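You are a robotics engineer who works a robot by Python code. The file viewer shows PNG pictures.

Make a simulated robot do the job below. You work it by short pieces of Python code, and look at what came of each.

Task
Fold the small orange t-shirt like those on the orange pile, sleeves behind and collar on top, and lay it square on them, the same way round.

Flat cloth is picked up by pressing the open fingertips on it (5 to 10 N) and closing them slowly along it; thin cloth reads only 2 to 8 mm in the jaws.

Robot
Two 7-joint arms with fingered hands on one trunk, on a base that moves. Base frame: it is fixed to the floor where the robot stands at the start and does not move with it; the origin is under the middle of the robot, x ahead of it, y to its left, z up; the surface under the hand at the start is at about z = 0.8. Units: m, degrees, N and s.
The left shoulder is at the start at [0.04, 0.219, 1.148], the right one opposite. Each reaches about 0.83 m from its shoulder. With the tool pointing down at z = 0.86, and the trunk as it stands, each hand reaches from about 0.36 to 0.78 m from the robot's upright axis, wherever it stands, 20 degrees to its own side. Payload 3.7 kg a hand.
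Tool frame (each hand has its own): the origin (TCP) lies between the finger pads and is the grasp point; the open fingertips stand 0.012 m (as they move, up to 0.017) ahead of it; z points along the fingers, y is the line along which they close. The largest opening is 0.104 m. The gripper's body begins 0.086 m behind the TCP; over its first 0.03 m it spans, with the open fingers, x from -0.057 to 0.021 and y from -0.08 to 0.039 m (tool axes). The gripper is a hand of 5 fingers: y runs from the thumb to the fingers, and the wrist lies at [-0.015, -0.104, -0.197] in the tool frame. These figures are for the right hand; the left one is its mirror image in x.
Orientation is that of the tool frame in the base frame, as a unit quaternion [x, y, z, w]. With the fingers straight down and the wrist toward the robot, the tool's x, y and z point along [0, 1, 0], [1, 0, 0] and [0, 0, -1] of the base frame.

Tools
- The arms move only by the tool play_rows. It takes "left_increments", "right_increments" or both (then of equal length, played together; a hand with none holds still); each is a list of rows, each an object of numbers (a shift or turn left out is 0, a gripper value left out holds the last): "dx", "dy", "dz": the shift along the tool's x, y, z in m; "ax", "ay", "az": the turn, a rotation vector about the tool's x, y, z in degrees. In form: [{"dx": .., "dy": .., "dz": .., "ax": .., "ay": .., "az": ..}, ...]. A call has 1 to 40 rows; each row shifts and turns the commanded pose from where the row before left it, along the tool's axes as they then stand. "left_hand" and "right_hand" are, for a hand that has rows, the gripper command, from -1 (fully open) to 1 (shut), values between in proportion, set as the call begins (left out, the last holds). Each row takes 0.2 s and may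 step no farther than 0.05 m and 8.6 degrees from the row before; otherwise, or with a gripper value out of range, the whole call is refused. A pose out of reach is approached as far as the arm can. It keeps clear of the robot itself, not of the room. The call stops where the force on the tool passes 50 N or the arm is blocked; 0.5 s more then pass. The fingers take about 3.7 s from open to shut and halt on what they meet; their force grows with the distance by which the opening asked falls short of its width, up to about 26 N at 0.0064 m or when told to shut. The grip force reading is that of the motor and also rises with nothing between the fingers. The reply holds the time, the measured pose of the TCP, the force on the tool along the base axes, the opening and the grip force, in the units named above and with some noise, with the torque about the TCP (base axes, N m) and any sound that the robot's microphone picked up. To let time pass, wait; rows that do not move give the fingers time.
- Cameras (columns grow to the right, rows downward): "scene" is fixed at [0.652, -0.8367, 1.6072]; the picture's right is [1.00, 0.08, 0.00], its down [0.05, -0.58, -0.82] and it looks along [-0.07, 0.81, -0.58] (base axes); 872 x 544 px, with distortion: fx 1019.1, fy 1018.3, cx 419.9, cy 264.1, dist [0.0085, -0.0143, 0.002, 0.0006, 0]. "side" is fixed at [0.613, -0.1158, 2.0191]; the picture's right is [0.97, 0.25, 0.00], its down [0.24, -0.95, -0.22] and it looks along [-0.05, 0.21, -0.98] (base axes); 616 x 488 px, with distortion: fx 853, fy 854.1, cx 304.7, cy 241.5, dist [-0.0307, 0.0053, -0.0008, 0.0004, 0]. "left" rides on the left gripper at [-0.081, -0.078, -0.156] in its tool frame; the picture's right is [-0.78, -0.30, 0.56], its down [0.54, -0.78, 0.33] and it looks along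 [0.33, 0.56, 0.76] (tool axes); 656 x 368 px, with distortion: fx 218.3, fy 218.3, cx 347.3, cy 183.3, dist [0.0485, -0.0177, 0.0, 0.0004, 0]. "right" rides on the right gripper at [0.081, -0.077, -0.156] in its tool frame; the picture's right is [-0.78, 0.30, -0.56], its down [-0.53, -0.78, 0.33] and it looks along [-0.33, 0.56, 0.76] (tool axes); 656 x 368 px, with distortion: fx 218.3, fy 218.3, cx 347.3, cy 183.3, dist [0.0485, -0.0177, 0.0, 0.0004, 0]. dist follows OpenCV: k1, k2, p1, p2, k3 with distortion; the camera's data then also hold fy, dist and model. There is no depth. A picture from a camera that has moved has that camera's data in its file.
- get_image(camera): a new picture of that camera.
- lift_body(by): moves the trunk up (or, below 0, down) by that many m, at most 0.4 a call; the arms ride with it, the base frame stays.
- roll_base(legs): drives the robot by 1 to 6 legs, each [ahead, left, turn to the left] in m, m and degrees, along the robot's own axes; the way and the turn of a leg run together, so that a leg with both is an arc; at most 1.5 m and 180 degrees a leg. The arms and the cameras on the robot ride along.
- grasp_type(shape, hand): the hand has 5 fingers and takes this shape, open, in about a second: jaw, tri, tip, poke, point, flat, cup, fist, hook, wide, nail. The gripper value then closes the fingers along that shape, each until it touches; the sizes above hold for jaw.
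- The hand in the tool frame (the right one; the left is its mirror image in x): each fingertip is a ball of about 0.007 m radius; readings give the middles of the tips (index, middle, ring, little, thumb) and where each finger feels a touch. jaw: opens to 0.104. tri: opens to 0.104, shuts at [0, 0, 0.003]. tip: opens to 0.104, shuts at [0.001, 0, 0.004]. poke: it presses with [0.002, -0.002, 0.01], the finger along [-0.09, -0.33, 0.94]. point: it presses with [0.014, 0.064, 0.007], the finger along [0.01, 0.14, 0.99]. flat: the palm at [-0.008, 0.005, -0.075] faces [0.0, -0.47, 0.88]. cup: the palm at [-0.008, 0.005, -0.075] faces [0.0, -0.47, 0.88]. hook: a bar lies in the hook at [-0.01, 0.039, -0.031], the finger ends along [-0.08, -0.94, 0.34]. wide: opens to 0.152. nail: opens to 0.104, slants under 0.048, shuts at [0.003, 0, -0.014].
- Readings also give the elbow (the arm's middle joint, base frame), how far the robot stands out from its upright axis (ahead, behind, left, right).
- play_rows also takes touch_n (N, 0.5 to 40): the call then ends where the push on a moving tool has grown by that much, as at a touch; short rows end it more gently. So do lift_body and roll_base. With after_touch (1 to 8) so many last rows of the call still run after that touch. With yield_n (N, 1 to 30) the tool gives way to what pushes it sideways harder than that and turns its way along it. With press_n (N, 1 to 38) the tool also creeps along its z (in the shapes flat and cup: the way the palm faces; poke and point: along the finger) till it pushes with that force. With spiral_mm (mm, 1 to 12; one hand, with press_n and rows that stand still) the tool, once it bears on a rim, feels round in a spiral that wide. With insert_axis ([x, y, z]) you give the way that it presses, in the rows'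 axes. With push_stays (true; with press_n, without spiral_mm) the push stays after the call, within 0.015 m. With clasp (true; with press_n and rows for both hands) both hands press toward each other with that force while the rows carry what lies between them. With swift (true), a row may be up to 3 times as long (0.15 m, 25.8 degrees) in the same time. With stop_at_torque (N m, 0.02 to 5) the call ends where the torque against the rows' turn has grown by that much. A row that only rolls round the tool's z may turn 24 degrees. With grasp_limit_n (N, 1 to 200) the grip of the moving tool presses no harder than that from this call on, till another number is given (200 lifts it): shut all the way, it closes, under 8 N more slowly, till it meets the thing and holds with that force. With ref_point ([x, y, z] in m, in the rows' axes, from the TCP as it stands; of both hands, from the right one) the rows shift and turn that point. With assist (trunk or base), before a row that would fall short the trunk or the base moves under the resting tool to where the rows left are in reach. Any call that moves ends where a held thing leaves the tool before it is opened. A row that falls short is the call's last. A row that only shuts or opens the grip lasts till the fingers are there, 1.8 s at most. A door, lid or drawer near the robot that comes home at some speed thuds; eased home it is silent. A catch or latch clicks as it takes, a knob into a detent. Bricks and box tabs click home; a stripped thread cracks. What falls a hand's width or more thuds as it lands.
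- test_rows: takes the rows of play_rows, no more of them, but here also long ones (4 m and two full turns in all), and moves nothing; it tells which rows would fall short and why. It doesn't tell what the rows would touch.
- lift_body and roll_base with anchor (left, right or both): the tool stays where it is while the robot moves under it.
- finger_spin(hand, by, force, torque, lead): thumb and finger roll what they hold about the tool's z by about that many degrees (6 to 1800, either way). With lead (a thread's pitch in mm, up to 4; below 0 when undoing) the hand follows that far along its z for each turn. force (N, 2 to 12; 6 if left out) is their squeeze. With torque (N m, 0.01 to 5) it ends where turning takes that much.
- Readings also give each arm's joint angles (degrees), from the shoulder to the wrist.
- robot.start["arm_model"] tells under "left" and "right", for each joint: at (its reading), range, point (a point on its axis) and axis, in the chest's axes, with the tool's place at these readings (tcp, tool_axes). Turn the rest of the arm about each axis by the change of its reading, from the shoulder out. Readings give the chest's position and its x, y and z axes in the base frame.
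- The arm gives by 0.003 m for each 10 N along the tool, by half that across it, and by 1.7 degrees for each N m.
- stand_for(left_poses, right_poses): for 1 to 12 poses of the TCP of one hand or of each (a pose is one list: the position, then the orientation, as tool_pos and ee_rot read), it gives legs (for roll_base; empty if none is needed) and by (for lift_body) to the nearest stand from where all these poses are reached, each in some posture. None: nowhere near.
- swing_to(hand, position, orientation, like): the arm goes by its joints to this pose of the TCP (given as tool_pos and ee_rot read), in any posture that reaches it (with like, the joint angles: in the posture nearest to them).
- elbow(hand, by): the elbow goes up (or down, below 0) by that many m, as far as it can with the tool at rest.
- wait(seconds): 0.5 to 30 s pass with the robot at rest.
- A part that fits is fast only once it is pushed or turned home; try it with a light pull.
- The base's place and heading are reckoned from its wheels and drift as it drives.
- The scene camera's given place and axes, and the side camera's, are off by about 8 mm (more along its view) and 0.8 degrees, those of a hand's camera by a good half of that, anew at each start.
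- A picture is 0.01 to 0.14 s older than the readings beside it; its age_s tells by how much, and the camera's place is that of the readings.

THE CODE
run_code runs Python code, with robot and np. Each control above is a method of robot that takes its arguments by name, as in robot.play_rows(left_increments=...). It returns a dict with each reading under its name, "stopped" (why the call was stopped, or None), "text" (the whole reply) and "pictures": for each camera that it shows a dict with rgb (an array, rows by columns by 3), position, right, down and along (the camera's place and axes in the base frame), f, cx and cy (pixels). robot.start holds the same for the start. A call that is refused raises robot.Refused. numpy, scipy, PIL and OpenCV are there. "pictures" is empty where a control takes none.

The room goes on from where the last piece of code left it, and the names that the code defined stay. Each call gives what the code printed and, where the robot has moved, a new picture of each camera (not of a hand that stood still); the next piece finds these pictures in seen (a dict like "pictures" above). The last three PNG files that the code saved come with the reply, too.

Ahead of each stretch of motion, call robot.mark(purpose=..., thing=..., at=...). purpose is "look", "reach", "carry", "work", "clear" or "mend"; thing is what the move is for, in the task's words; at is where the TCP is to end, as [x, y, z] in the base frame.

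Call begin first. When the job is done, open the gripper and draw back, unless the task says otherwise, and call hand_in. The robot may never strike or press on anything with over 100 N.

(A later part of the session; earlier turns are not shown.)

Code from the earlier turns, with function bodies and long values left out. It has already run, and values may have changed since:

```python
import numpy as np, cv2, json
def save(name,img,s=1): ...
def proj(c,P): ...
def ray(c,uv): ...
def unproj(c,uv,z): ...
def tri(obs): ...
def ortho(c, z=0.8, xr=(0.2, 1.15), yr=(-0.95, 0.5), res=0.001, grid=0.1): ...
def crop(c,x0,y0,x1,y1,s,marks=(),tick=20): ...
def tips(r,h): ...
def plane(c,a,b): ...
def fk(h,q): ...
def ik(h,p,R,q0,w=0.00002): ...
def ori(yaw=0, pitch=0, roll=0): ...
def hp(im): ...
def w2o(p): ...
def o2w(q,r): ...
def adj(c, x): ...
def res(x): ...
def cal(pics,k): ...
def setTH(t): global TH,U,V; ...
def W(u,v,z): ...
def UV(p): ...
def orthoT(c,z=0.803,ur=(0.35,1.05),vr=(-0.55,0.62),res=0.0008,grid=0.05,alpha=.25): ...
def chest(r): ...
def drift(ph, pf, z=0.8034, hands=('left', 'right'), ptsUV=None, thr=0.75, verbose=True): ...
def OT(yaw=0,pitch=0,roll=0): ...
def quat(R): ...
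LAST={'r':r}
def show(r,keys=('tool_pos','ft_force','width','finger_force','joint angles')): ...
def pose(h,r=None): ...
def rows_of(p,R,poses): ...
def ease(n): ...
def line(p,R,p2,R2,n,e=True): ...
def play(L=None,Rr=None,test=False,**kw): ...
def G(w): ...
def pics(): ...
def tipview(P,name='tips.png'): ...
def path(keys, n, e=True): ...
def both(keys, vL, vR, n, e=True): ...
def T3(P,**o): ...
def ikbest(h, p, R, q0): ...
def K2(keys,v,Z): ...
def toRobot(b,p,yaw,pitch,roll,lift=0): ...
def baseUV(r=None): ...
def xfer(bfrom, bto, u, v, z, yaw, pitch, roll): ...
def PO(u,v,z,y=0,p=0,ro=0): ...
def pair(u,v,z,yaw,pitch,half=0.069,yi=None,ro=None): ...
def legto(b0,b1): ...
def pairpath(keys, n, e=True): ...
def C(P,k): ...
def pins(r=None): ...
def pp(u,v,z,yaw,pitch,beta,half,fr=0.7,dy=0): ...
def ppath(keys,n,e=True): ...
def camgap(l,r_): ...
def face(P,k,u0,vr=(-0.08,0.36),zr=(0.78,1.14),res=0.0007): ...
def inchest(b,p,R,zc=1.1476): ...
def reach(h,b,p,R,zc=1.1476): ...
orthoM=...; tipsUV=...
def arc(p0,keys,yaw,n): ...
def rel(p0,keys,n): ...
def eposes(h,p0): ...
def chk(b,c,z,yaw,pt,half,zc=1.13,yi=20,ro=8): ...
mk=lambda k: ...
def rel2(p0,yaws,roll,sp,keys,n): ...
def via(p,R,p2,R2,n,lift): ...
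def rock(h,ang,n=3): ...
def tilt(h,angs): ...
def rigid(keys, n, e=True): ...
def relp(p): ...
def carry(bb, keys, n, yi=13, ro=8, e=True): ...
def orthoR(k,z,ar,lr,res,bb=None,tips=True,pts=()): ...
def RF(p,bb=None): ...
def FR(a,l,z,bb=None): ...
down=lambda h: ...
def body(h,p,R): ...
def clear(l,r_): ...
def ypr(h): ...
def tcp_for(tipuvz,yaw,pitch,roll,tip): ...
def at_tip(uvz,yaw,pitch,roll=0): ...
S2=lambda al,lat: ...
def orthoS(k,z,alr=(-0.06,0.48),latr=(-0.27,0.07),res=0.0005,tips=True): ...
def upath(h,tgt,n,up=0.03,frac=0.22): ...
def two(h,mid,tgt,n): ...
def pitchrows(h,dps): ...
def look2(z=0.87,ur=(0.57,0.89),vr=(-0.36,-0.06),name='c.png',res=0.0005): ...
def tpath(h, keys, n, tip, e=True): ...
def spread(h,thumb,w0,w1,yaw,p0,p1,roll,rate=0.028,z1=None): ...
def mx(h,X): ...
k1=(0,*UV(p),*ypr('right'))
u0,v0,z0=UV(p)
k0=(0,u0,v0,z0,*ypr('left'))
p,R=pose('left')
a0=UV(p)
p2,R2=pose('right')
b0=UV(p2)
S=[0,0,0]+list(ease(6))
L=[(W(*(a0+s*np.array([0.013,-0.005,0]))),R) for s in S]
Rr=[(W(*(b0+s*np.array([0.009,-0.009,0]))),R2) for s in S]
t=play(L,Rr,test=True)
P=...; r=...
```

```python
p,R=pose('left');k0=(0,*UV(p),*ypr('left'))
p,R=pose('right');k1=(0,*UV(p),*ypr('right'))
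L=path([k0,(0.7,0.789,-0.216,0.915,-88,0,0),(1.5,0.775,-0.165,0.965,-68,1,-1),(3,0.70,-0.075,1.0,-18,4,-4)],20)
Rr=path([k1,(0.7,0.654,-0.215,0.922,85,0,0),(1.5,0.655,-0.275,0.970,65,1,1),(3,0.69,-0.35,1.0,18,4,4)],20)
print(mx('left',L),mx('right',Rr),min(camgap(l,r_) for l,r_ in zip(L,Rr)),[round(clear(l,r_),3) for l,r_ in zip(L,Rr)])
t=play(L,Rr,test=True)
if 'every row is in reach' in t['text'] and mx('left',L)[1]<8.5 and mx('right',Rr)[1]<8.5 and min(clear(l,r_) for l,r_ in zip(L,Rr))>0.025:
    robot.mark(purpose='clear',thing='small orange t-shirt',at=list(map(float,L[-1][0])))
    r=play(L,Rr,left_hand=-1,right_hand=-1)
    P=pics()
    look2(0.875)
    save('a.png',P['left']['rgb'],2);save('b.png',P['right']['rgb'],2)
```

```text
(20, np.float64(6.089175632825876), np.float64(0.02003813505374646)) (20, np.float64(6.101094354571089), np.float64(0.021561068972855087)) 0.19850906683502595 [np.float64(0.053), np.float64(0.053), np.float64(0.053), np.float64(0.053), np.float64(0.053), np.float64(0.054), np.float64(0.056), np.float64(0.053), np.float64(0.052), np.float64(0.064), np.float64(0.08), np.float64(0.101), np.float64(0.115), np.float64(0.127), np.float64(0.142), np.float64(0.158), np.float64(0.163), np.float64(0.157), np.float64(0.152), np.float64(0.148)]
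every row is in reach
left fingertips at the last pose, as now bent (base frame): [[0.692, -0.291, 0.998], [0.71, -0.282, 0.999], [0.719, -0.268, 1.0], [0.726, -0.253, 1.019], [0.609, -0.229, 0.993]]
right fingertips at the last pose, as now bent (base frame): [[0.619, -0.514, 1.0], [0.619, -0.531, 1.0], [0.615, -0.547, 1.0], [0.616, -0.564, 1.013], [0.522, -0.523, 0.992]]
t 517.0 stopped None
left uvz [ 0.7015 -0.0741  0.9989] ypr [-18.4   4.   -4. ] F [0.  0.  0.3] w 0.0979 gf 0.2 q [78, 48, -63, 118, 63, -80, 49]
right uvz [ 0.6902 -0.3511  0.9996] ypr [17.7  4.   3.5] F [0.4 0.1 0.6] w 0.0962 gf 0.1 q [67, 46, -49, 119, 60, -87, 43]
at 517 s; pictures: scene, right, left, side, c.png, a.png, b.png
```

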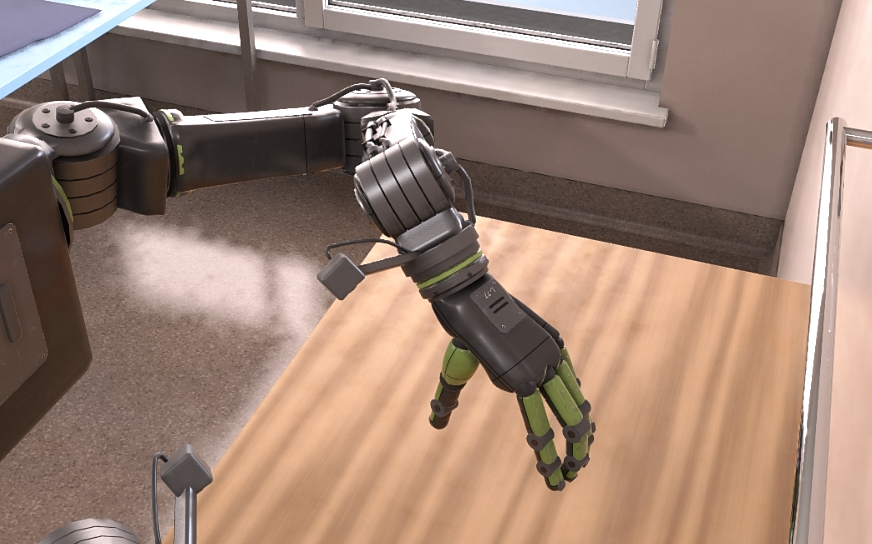

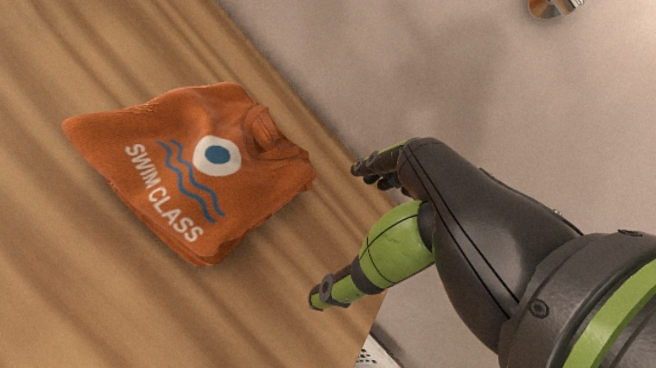

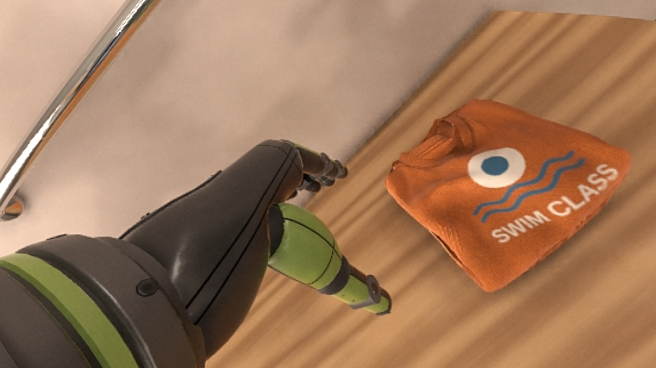

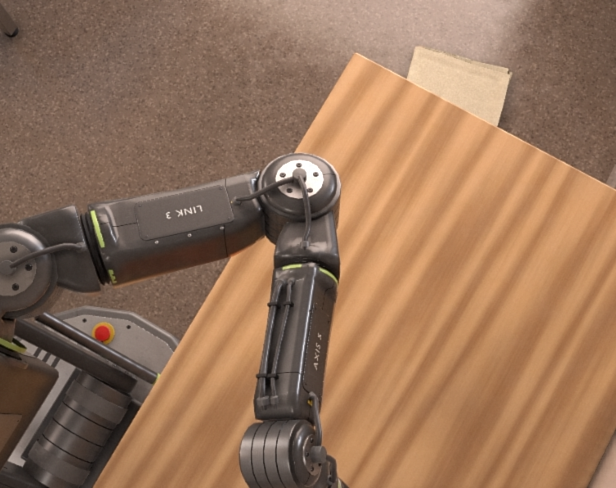

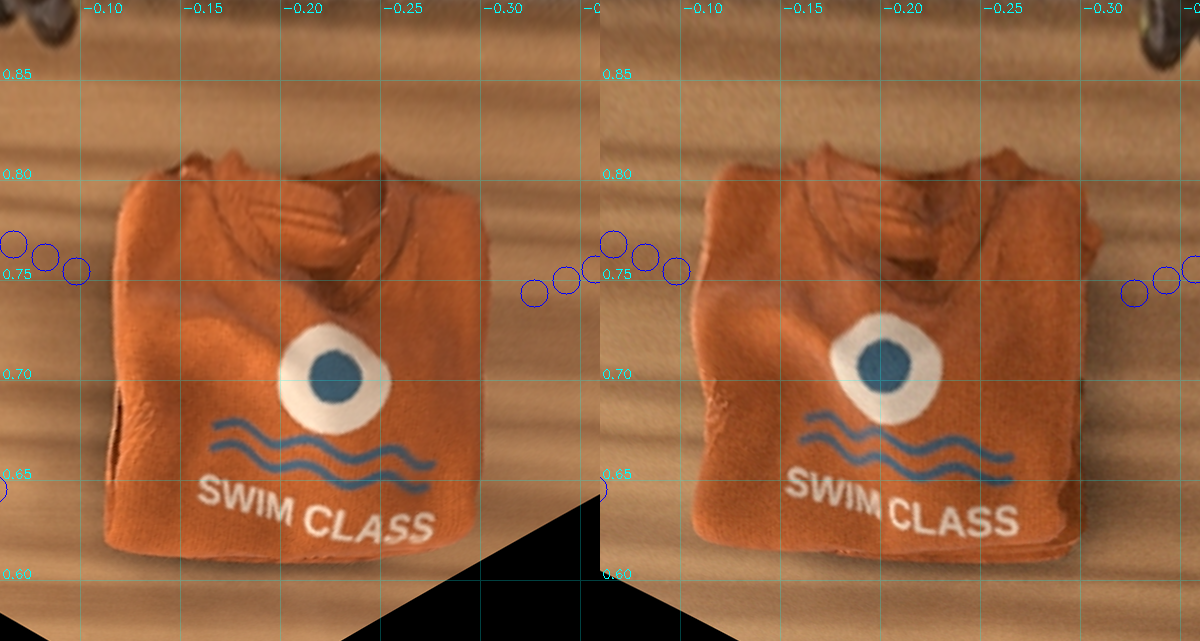

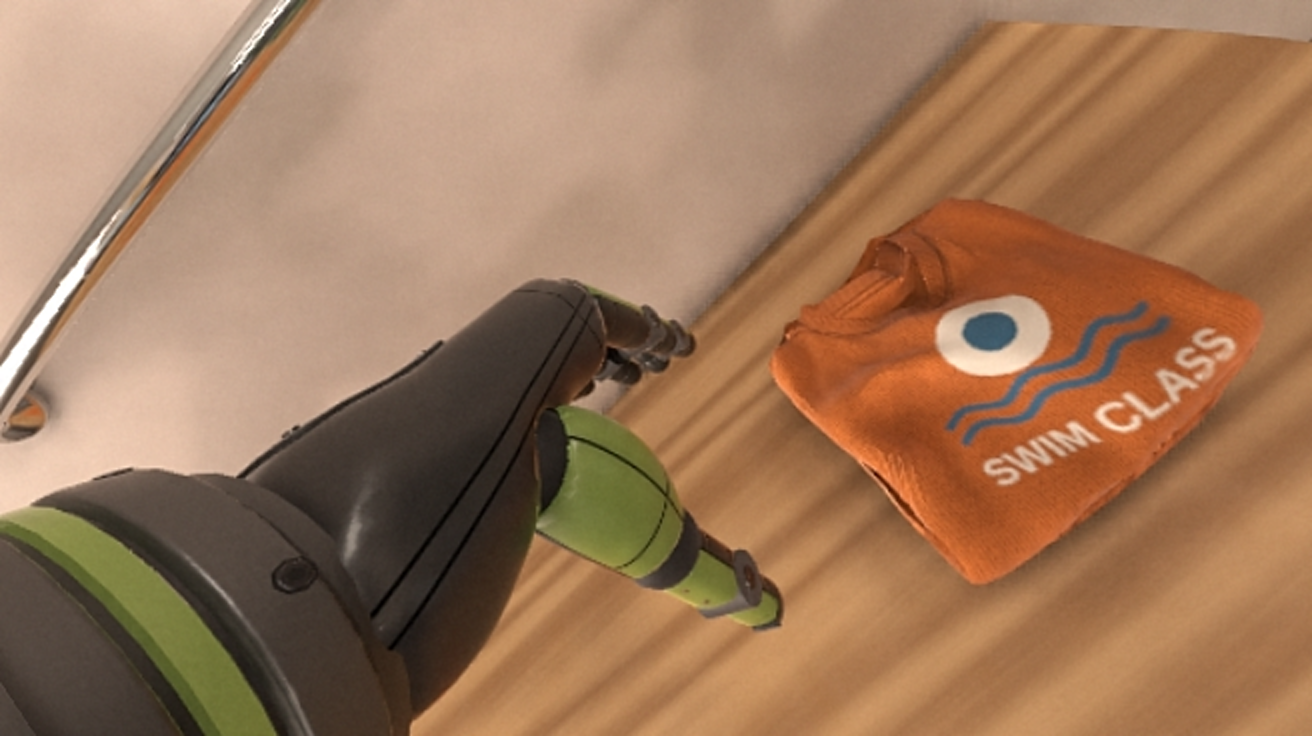

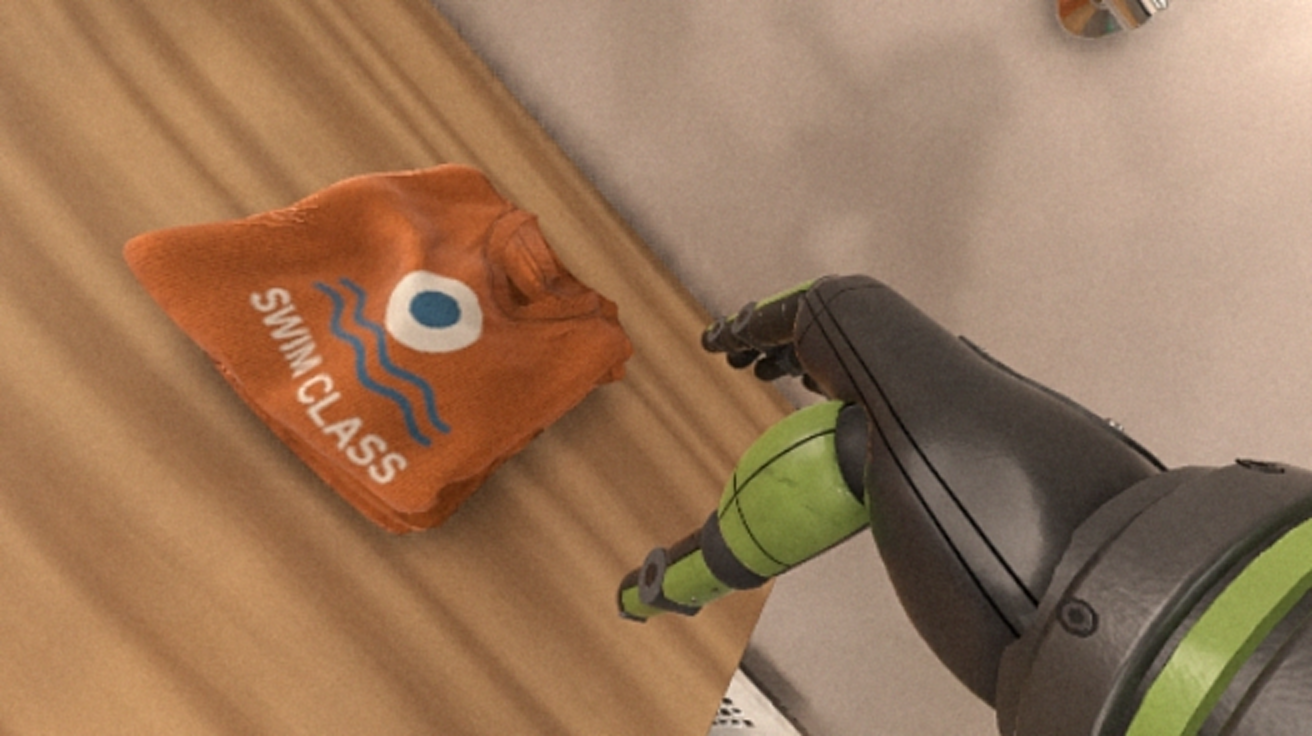

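```python
P=pics()
save('a.png',crop(P['left'],376,85,646,305,5));save('b.png',crop(P['right'],50,70,330,280,5))
print('logo');T3(P,left=(495.5,165),right=(217,154.5))
print('wave1 L');T3(P,left=(474.5,215),right=(171,140))
print('wave2 L');T3(P,left=(482.5,222),right=(158,142))
print('wave1 R');T3(P,left=(573,153),right=(224,215.5))
print('wave2 R');T3(P,left=(584,160),right=(214.5,221))
print('near left corner');T3(P,left=(488,292),right=(62,124))
print('near right corner');T3(P,left=(632,160),right=(215,254))
print('far left corner');T3(P,left=(386,178),right=(236,83))
print('far right corner');T3(P,left=(476,99.5),right=(313,168))
look2(0.89,ur=(0.58,0.86),name='c.png')
```

```text
logo
[ 0.6896 -0.2146  0.9084] [[-1.4, -1.2], [-1.5, 0.9]]
wave1 L
[ 0.6767 -0.1656  0.8791] [[-1.5, -1.4], [-1.9, 1.0]]
wave2 L
[ 0.6652 -0.1639  0.882 ] [[-1.4, -1.3], [-1.8, 0.9]]
wave1 R
[ 0.6553 -0.2683  0.8881] [[-2.6, -1.6], [-2.2, 1.5]]
wave2 R
[ 0.6454 -0.2668  0.8864] [[-3.0, -1.8], [-2.5, 1.7]]
near left corner
[ 0.619  -0.1135  0.8797] [[-1.6, -1.7], [-2.5, 0.8]]
near right corner
[ 0.6245 -0.2922  0.8725] [[-6.2, -3.3], [-4.8, 3.5]]
far left corner
[ 0.7912 -0.1311  0.8903] [[-0.7, -0.7], [-0.8, 0.6]]
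far right corner
[ 0.7808 -0.29    0.8917] [[-2.8, -3.0], [-3.0, 2.3]]
at 519 s; pictures: a.png, b.png, c.png
```

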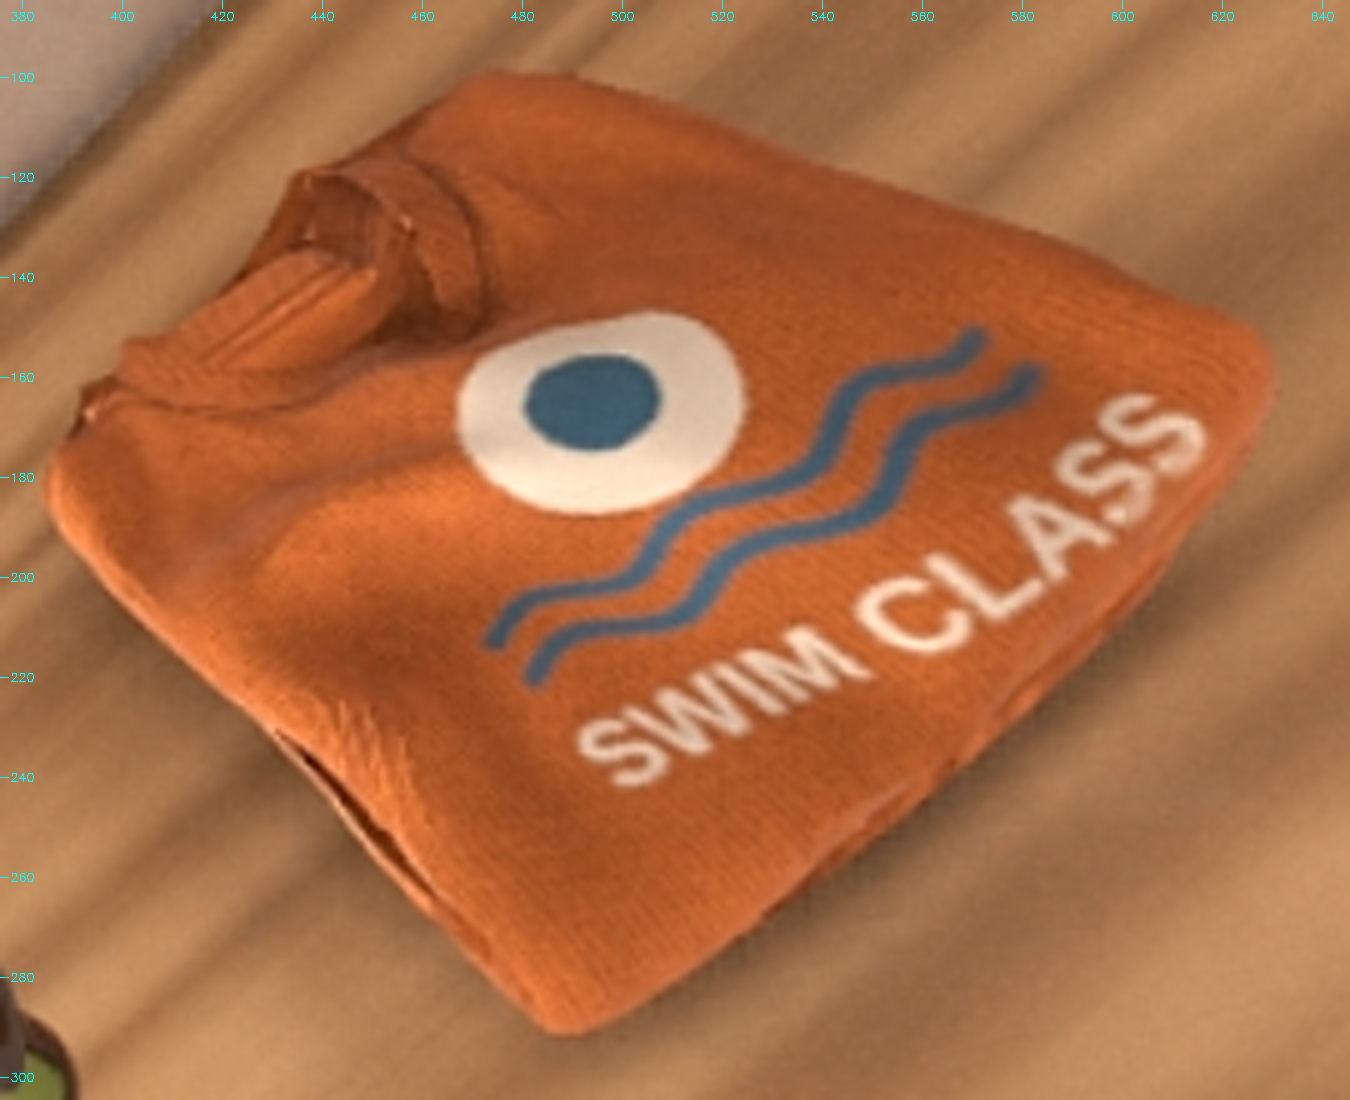

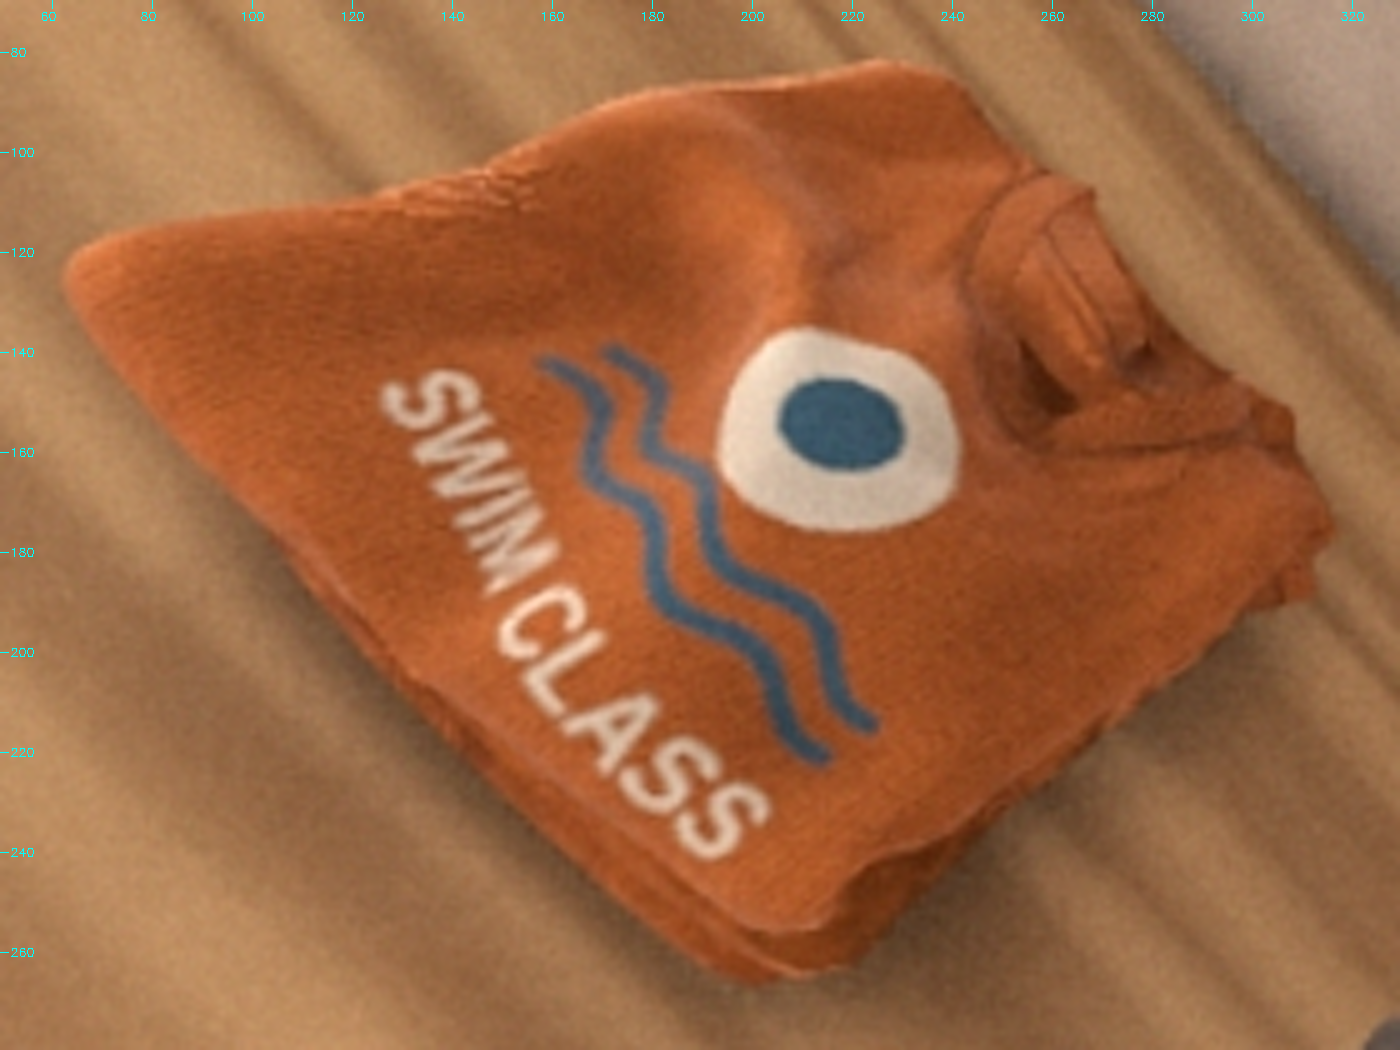

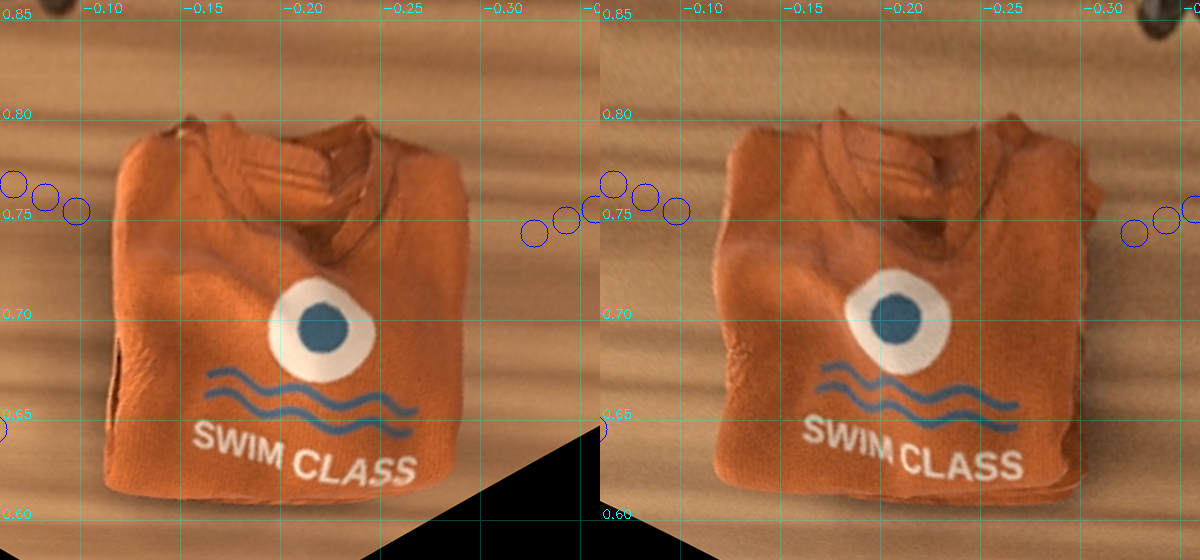

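```python
from scipy import ndimage as ndi
def avgP(n=6):
    Ps=[pics() for i in range(n)];Q={}
    for k in ('left','right'):
        Q[k]=dict(Ps[0][k]);Q[k]['rgb']=np.mean([p[k]['rgb'].astype(np.float32) for p in Ps],0).astype(np.float32)
    return Q
def hmap(Q,du=0.0035,ur=(0.60,0.83),vr=(-0.32,-0.10),res=0.001,zs=np.arange(0.85,0.925,0.002)):
    cl,cr=C(Q,'left'),C(Q,'right');cost=[]
    def feat(im):
        g=np.log(im.mean(2)+5);return ndi.gaussian_filter(g,0.8)-ndi.gaussian_filter(g,7)
    for z in zs:
        a=feat(orthoT(cl,z,(ur[0]-du/2,ur[1]-du/2),vr,res,grid=0)[:228,:218]);b=feat(orthoT(cr,z,(ur[0]+du/2,ur[1]+du/2),vr,res,grid=0)[:228,:218])
        s=5;n=ndi.gaussian_filter(a*b,s)/np.sqrt(ndi.gaussian_filter(a*a,s)*ndi.gaussian_filter(b*b,s)+1e-8)
        cost.append(ndi.gaussian_filter(n,3))
    cost=np.array(cost);return zs[cost.argmax(0)],cost.max(0)
Q=avgP()
H,S=hmap(Q)
print('u\\v ',' '.join('%4d'%round((-0.10-j*0.001)*1000) for j in range(20,205,15)))
for i in range(25,220,15):
    print('%.3f'%(0.83-i*0.001),' '.join(('%4d'%round((H[i,j]-0.852)*1000)) if S[i,j]>0.5 else '   .' for j in range(20,205,15)))
col=cv2.applyColorMap(np.clip((H-0.85)/0.07*255,0,255).astype(np.uint8),cv2.COLORMAP_JET)[...,::-1]
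im=np.clip(orthoT(C(Q,'left'),0.888,(0.60,0.83),(-0.32,-0.10),0.001,grid=0)[:228,:218],0,255).astype(np.uint8)
save('h.png',np.hstack([col*(S>0.4)[...,None],im]).astype(np.uint8),3)
```

```text
code224:10: RuntimeWarning: invalid value encountered in log
  g=np.log(im.mean(2)+5);return ndi.gaussian_filter(g,0.8)-ndi.gaussian_filter(g,7)
u\v  -120 -135 -150 -165 -180 -195 -210 -225 -240 -255 -270 -285 -300
0.805   34   72   72   52   30   34   48   68   66   68   66   64   60
0.790   40   72   72   30   68   36   66   72   72   72   72   72   60
0.775   34   38   30   30   30   34   36   36   72   72   32   72   72
0.760   34   34   30   30   30   32   30   24    .   36   36   72   20
0.745   36   36   34   32   32   36   36   30   32   36   36   34   16
0.730   38   42   58   40   42   48   48   38    .    .   36   36   16
0.715   40   46   42   48   50   52   50   48   48    .   40   36    .
0.700   40   44   18   12   54   54   54   54   52   50   46    .    .
0.685    .   42   52   28   52   52   54   54    .    .    .    .    .
0.670    .   40   32   30   32   46   48    .    .    .    .    .    .
0.655    .   40   32   32   32   32    .    .    .    .    .    .    .
0.640    .   38   32   32   30   32    .    .    .    .    .    .    .
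0.625   36   44   -2   32   30   30    .    .    .    .    .    .    .
at 522 s; pictures: h.png
```

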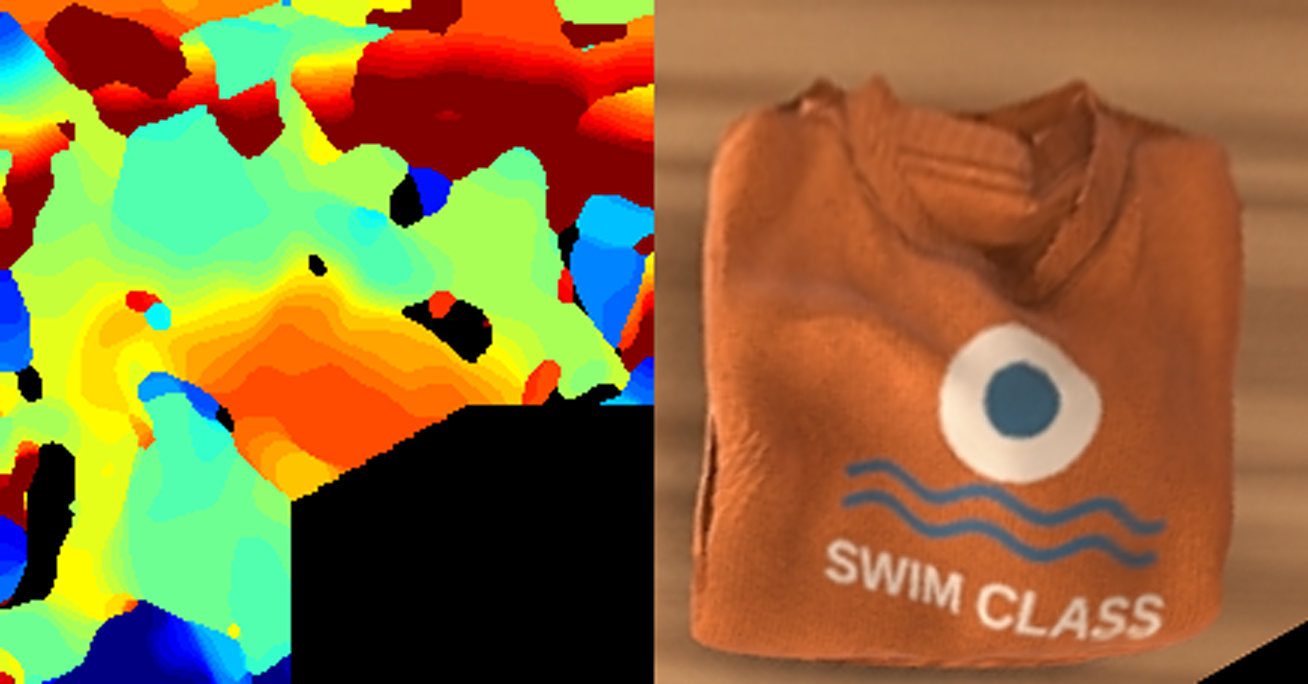

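```python
def hmap(Q,du=0.0035,ur=(0.60,0.83),vr=(-0.32,-0.10),res=0.001,zs=np.arange(0.86,0.918,0.002)):
    cl,cr=C(Q,'left'),C(Q,'right');cost=[]
    def feat(im):
        g=np.log(np.clip(im.mean(2),20,255));return ndi.gaussian_filter(g,0.8)-ndi.gaussian_filter(g,6)
    for z in zs:
        a=feat(orthoT(cl,z,(ur[0]-du/2,ur[1]-du/2),vr,res,grid=0)[:228,:218]);b=feat(orthoT(cr,z,(ur[0]+du/2,ur[1]+du/2),vr,res,grid=0)[:228,:218])
        s=4;n=ndi.gaussian_filter(a*b,s)/np.sqrt(ndi.gaussian_filter(a*a,s)*ndi.gaussian_filter(b*b,s)+1e-8)
        cost.append(ndi.gaussian_filter(n,3))
    cost=np.array(cost);return zs[cost.argmax(0)],cost.max(0)
def hshow(Q):
    H,S=hmap(Q)
    print('u\\v  ',' '.join('%4d'%round((-0.10-j*0.001)*1000) for j in range(20,205,15)))
    for i in range(40,220,15):
        print('%.3f'%(0.83-i*0.001),' '.join(('%4d'%round((H[i,j]-0.852)*1000)) if S[i,j]>0.45 else '   .' for j in range(20,205,15)))
    col=cv2.applyColorMap(np.clip((H-0.85)/0.07*255,0,255).astype(np.uint8),cv2.COLORMAP_JET)[...,::-1]
    im=np.clip(orthoT(C(Q,'left'),0.888,(0.60,0.83),(-0.32,-0.10),0.001,grid=0)[:228,:218],0,255).astype(np.uint8)
    save('h.png',np.hstack([col*(S>0.4)[...,None],im]).astype(np.uint8),3)
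hshow(Q)
```

```text
u\v   -120 -135 -150 -165 -180 -195 -210 -225 -240 -255 -270 -285 -300
0.790   44   38   28   30   66   36   64   66   66   66   66   58   56
0.775   34   38   30   30   32   34   36   36    8   34   32   66   66
0.760   34   34   28   30   30   32   30   22    8   36   36   34   20
0.745   36   36   32   30   32   36    .   30   32   36   36   34   16
0.730   38   42   58   38   44   48   48   38    .    .   36   36   16
0.715   40   46   44   48   50   52   50   48   46    .   40   36    .
0.700   40   44   18   10   54   54   54   54   52   50   46    .    .
0.685   36   42   56   28   52   48   54   54   54   52   44    .   22
0.670    .   40   32   30   32   46   46   52   52   46   44   38   22
0.655    .   40   30   32   32   34   44   46   44   42   38    .   20
0.640    .   38   32   32   30   32   34   40   40   36   36   28   24
0.625   36   36    8   32   30   30   34   36   38   36   34   54    .
at 522 s; pictures: h.png
```

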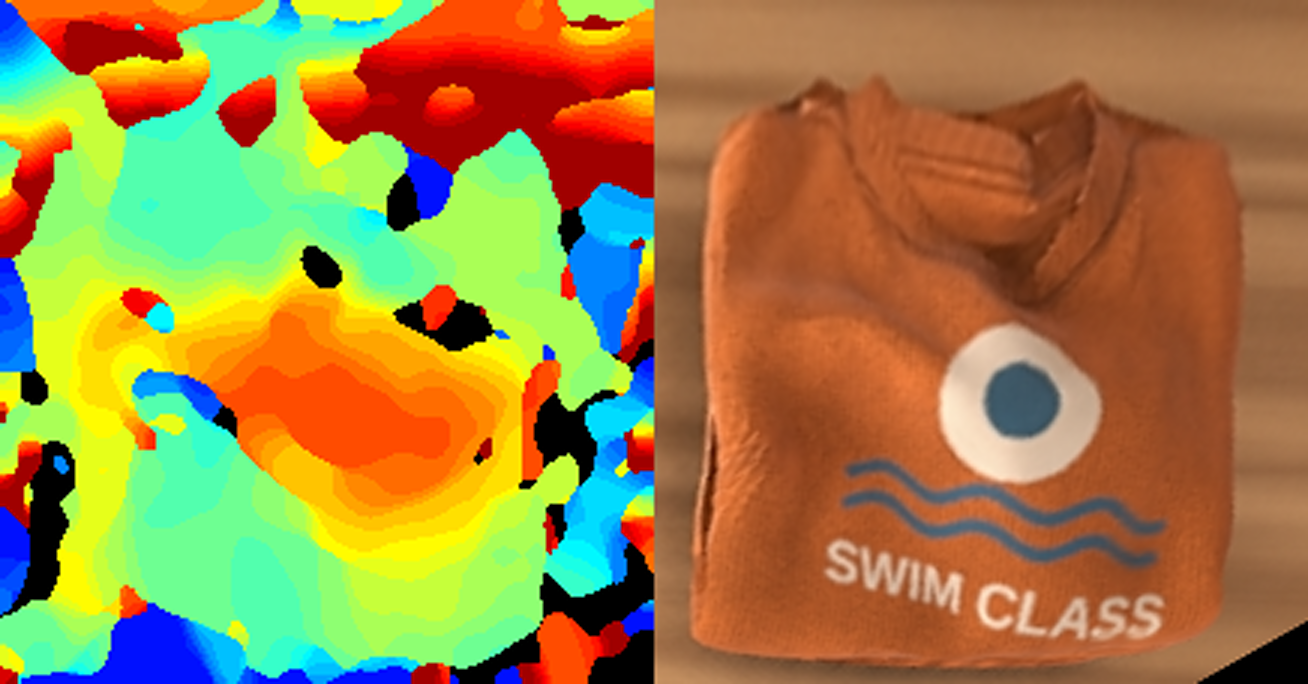

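```python
PALM=np.array([-0.008,0.005,-0.075])
p,R=pose('right');print(UV(p+R@PALM))
Rr=tpath('right',[(1,0.680,-0.325,1.005,42,15,2),(2,0.682,-0.258,0.940,68,27,0),(2.5,0.683,-0.250,0.915,70,28.1,0)],16,PALM)
print(mx('right',Rr))
lt=np.array([W(*t) for t in tipsUV('left')])
print([round(min(np.linalg.norm(lt-(a+b@np.array([x,0.113,-0.015])),axis=1).min() for x in (0.015,-0.02,-0.05)),3) for a,b in Rr])
pl=pose('left');print([round(clear(pl,x),3) for x in Rr])
a,b=Rr[-1]
for nm,q in dict(wrist=[-0.015,-0.104,-0.197],cam=[0.085,-0.085,-0.168],tip=[0,0.106,-0.019]).items(): print(nm,UV(a+b@np.array(q)).round(3))
t=play(None,Rr+[(a-np.array([0,0,0.045]),b)],test=True)
```

```text
[ 0.69390158 -0.36312384  1.07414048]
(16, np.float64(6.782124300812141), np.float64(0.022490830280788673))
[np.float64(0.203), np.float64(0.194), np.float64(0.182), np.float64(0.169), np.float64(0.155), np.float64(0.141), np.float64(0.126), np.float64(0.109), np.float64(0.094), np.float64(0.085), np.float64(0.083), np.float64(0.083), np.float64(0.086), np.float64(0.09), np.float64(0.094), np.float64(0.098)]
[np.float64(0.152), np.float64(0.156), np.float64(0.162), np.float64(0.169), np.float64(0.178), np.float64(0.182), np.float64(0.171), np.float64(0.158), np.float64(0.143), np.float64(0.131), np.float64(0.124), np.float64(0.122), np.float64(0.123), np.float64(0.125), np.float64(0.127), np.float64(0.129)]
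wrist [ 0.637 -0.397  0.971]
cam [ 0.553 -0.334  0.955]
tip [ 0.715 -0.139  0.913]
every row is in reach
right fingertips at the last pose, as now bent (base frame): [[0.628, -0.347, 0.826], [0.644, -0.355, 0.827], [0.656, -0.365, 0.831], [0.662, -0.385, 0.845], [0.574, -0.435, 0.773]]
at 524 s; pictures: scene, side
```

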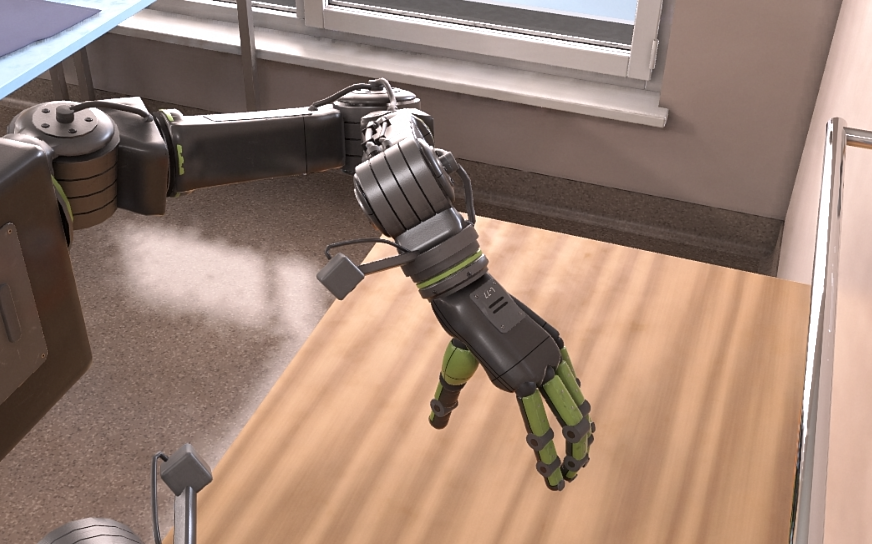

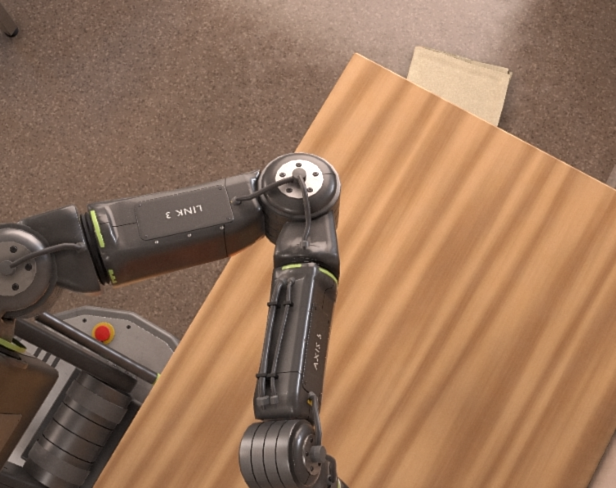

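```python
Rr=tpath('right',[(1,0.680,-0.325,1.005,42,15,2),(2,0.682,-0.258,0.950,68,27,0),(2.4,0.683,-0.250,0.930,70,28.1,0)],16,PALM)
robot.mark(purpose='reach',thing='ridge on the small orange t-shirt',at=list(map(float,Rr[-1][0])))
r=robot.grasp_type(shape='flat',hand='right');show(r)
T=np.array(r['right_fingertips']);print(T);hb=(T-PALM)@np.array([0,-0.47,0.88]);print('below palm plane',hb.round(4))
if hb.max()<0.012:
    r=play(None,Rr)
    print(tipsUV('right').round(3))
P=pics()
save('a.png',P['left']['rgb'],2);save('b.png',P['right']['rgb'],2)
```

```text
t 524.7 stopped None
left uvz [ 0.701  -0.0742  0.9989] ypr [-18.4   4.2  -3.9] F [-0.3 -0.3  0.2] w 0.0979 gf 0.1 q [78, 48, -63, 118, 62, -80, 49]
right uvz [ 0.6899 -0.3507  0.9996] ypr [17.7  4.   3.5] F [ 0.6 -0.   0.7] w 0.0 gf 0.0 q [67, 46, -49, 119, 60, -87, 43]
[[ 0.0113  0.0932 -0.0206]
 [-0.0116  0.1035 -0.0152]
 [-0.0326  0.0912 -0.0181]
 [-0.0526  0.0713 -0.0291]
 [ 0.0487  0.0519 -0.0441]]
below palm plane [0.0064 0.0063 0.0096 0.0092 0.0051]
t 528.3 stopped None
left uvz [ 0.701  -0.0738  0.9988] ypr [-18.4   4.2  -3.9] F [-0.2 -0.1  0.3] w 0.0979 gf 0.0 q [78, 48, -63, 118, 62, -79, 49]
right uvz [ 0.6866 -0.2175  0.8617] ypr [70.1 28.1 -0.2] F [0.7 0.1 0.6] w 0.0 gf 0.1 q [46, 38, -56, 102, 88, -39, -34]
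[[ 0.7   -0.145  0.924]
 [ 0.725 -0.142  0.929]
 [ 0.743 -0.159  0.93 ]
 [ 0.753 -0.19   0.926]
 [ 0.658 -0.178  0.93 ]]
at 528 s; pictures: scene, right, side, a.png, b.png
```

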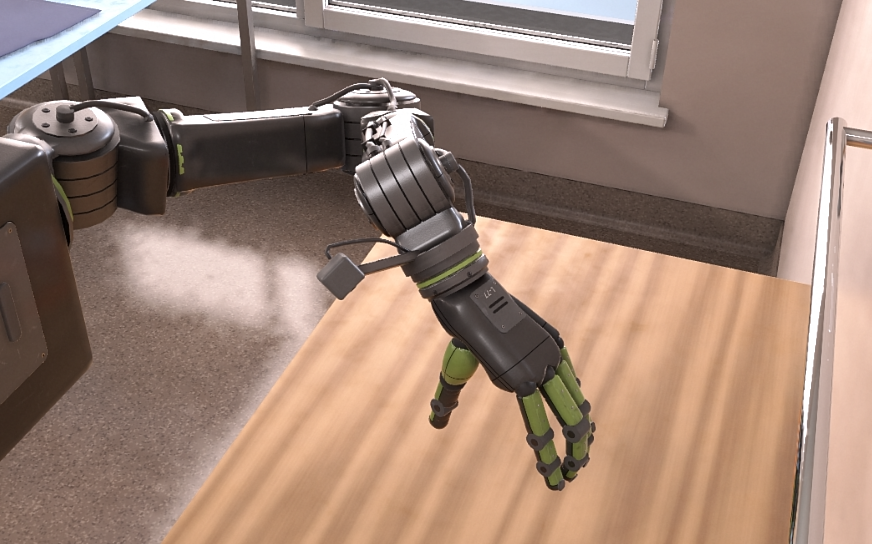

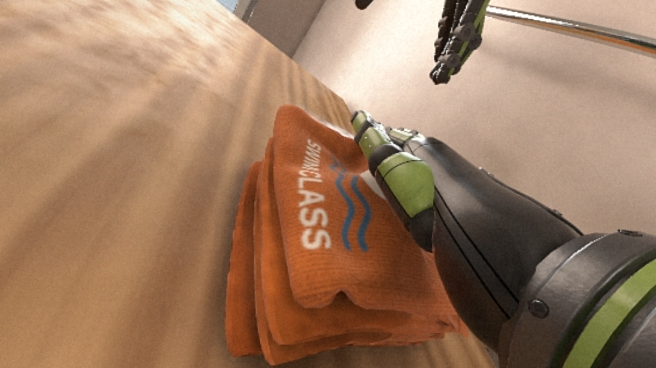

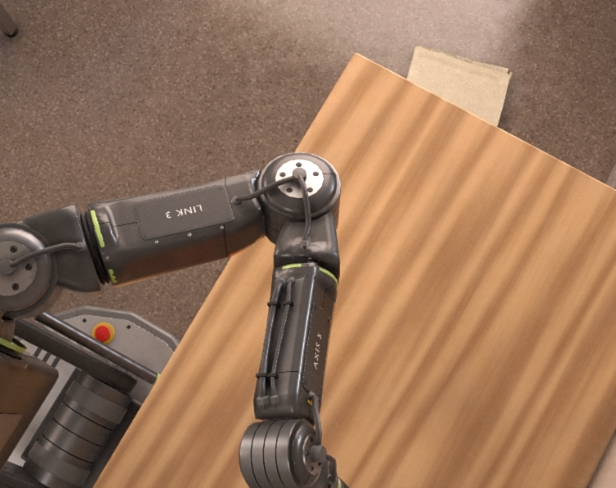

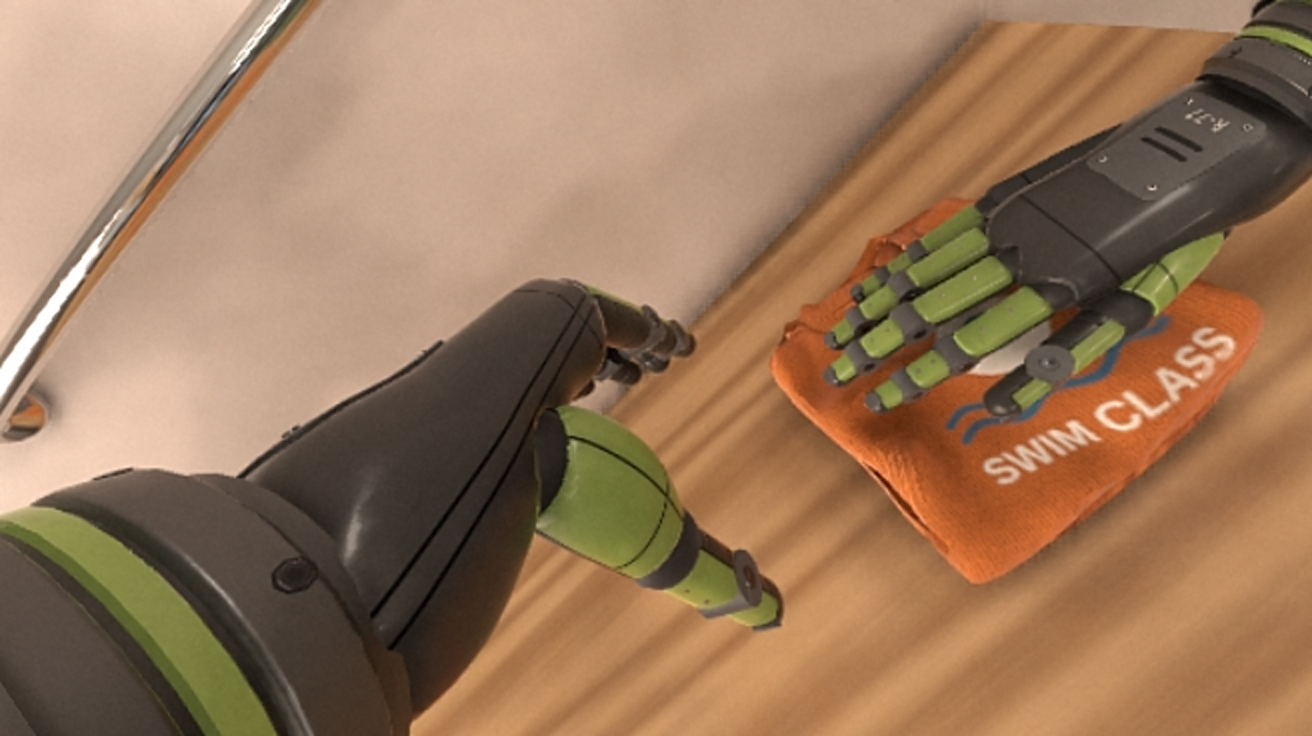

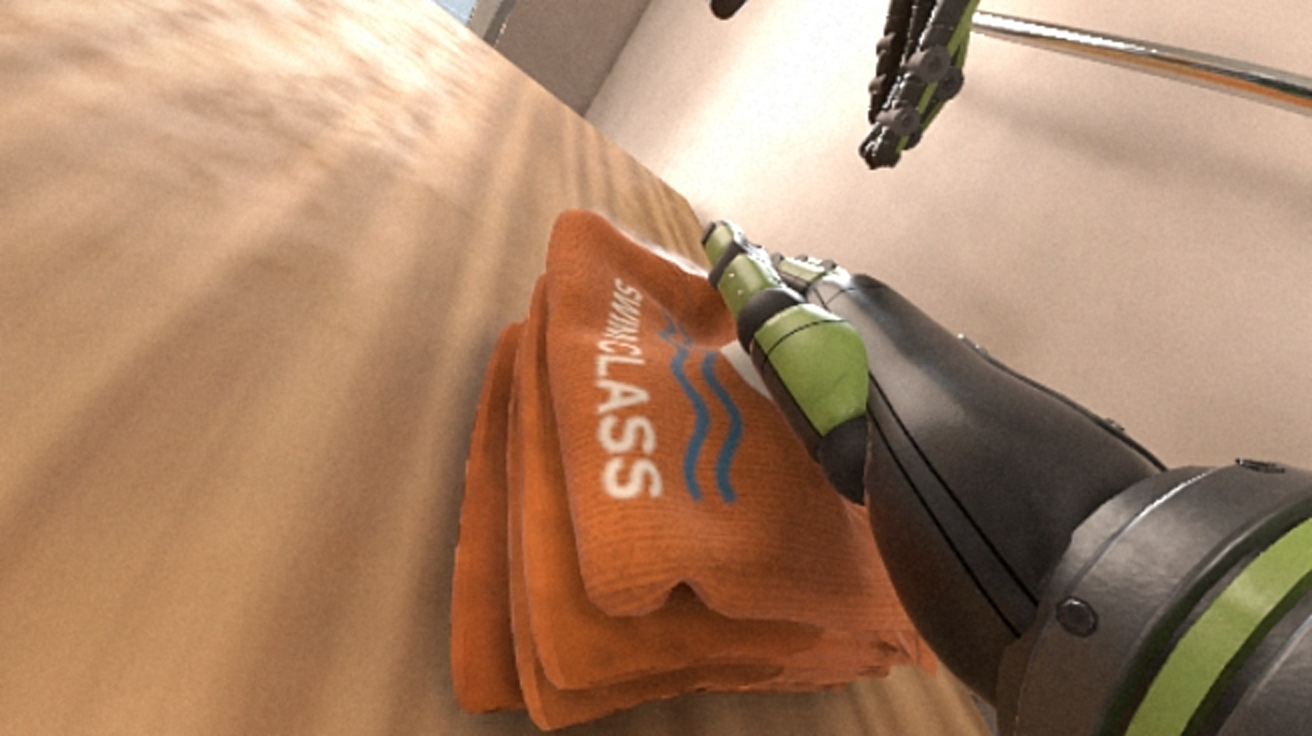

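```python
Rr=tpath('right',[(1,0.682,-0.247,0.905,70,31,0),(2,0.682,-0.247,0.886,70,31,0)],7,PALM,e=False)
a,b=Rr[-1]
Rr=Rr+[(a,b)]*4+[(a+s*W(0.004,-0.006,0),b) for s in ease(4)]+[(a+W(0.004,-0.006,0),b)]*2
robot.mark(purpose='work',thing='ridge on the small orange t-shirt',at=list(map(float,Rr[-1][0])))
r=play(None,Rr[:7],touch_n=7)
p,R=pose('right');print('palm',UV(p+R@PALM).round(4))
Rr=[(p,R)]*3+[(p+s*W(0.004,-0.006,0),R) for s in ease(4)]+[(p+W(0.004,-0.006,0),R)]*2
r=play(None,Rr,press_n=8)
p,R=pose('right');print('palm',UV(p+R@PALM).round(4));print(tipsUV('right').round(3),UV(np.array(r['right_moment'])).round(2))
P=pics()
save('a.png',P['left']['rgb'],2);save('b.png',P['right']['rgb'],2)
save('c.png',orthoM('left',0.875,(0.57,0.89),(-0.36,-0.06),0.0005))
```

```text
t 530.6 stopped None
left uvz [ 0.7006 -0.0738  0.9992] ypr [-18.4   4.2  -3.9] F [-0.4 -0.2  0.3] w 0.0979 gf 0.1 q [78, 48, -63, 118, 62, -79, 49]
right uvz [ 0.6854 -0.212   0.8204] ypr [70.2 31.1 -0.1] F [0.  0.  3.3] w 0.0 gf 0.0 q [39, 36, -55, 97, 93, -35, -46]
palm [ 0.6811 -0.247   0.8872]
t 533.0 stopped None
left uvz [ 0.7005 -0.0733  0.9991] ypr [-18.4   4.2  -3.9] F [-0.4 -0.1  0.4] w 0.0979 gf 0.1 q [78, 48, -63, 118, 62, -79, 49]
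right uvz [ 0.6897 -0.2161  0.8166] ypr [70.1 30.8 -0.3] F [-1.2  3.   8. ] w 0.096 gf 0.0 q [39, 36, -54, 96, 94, -36, -47]
palm [ 0.6853 -0.2508  0.8836]
[[ 0.702 -0.146  0.89 ]
 [ 0.727 -0.143  0.886]
 [ 0.746 -0.16   0.888]
 [ 0.756 -0.192  0.884]
 [ 0.659 -0.179  0.886]] [-0.45  0.09 -0.07]
at 533 s; pictures: scene, right, side, a.png, b.png, c.png
```

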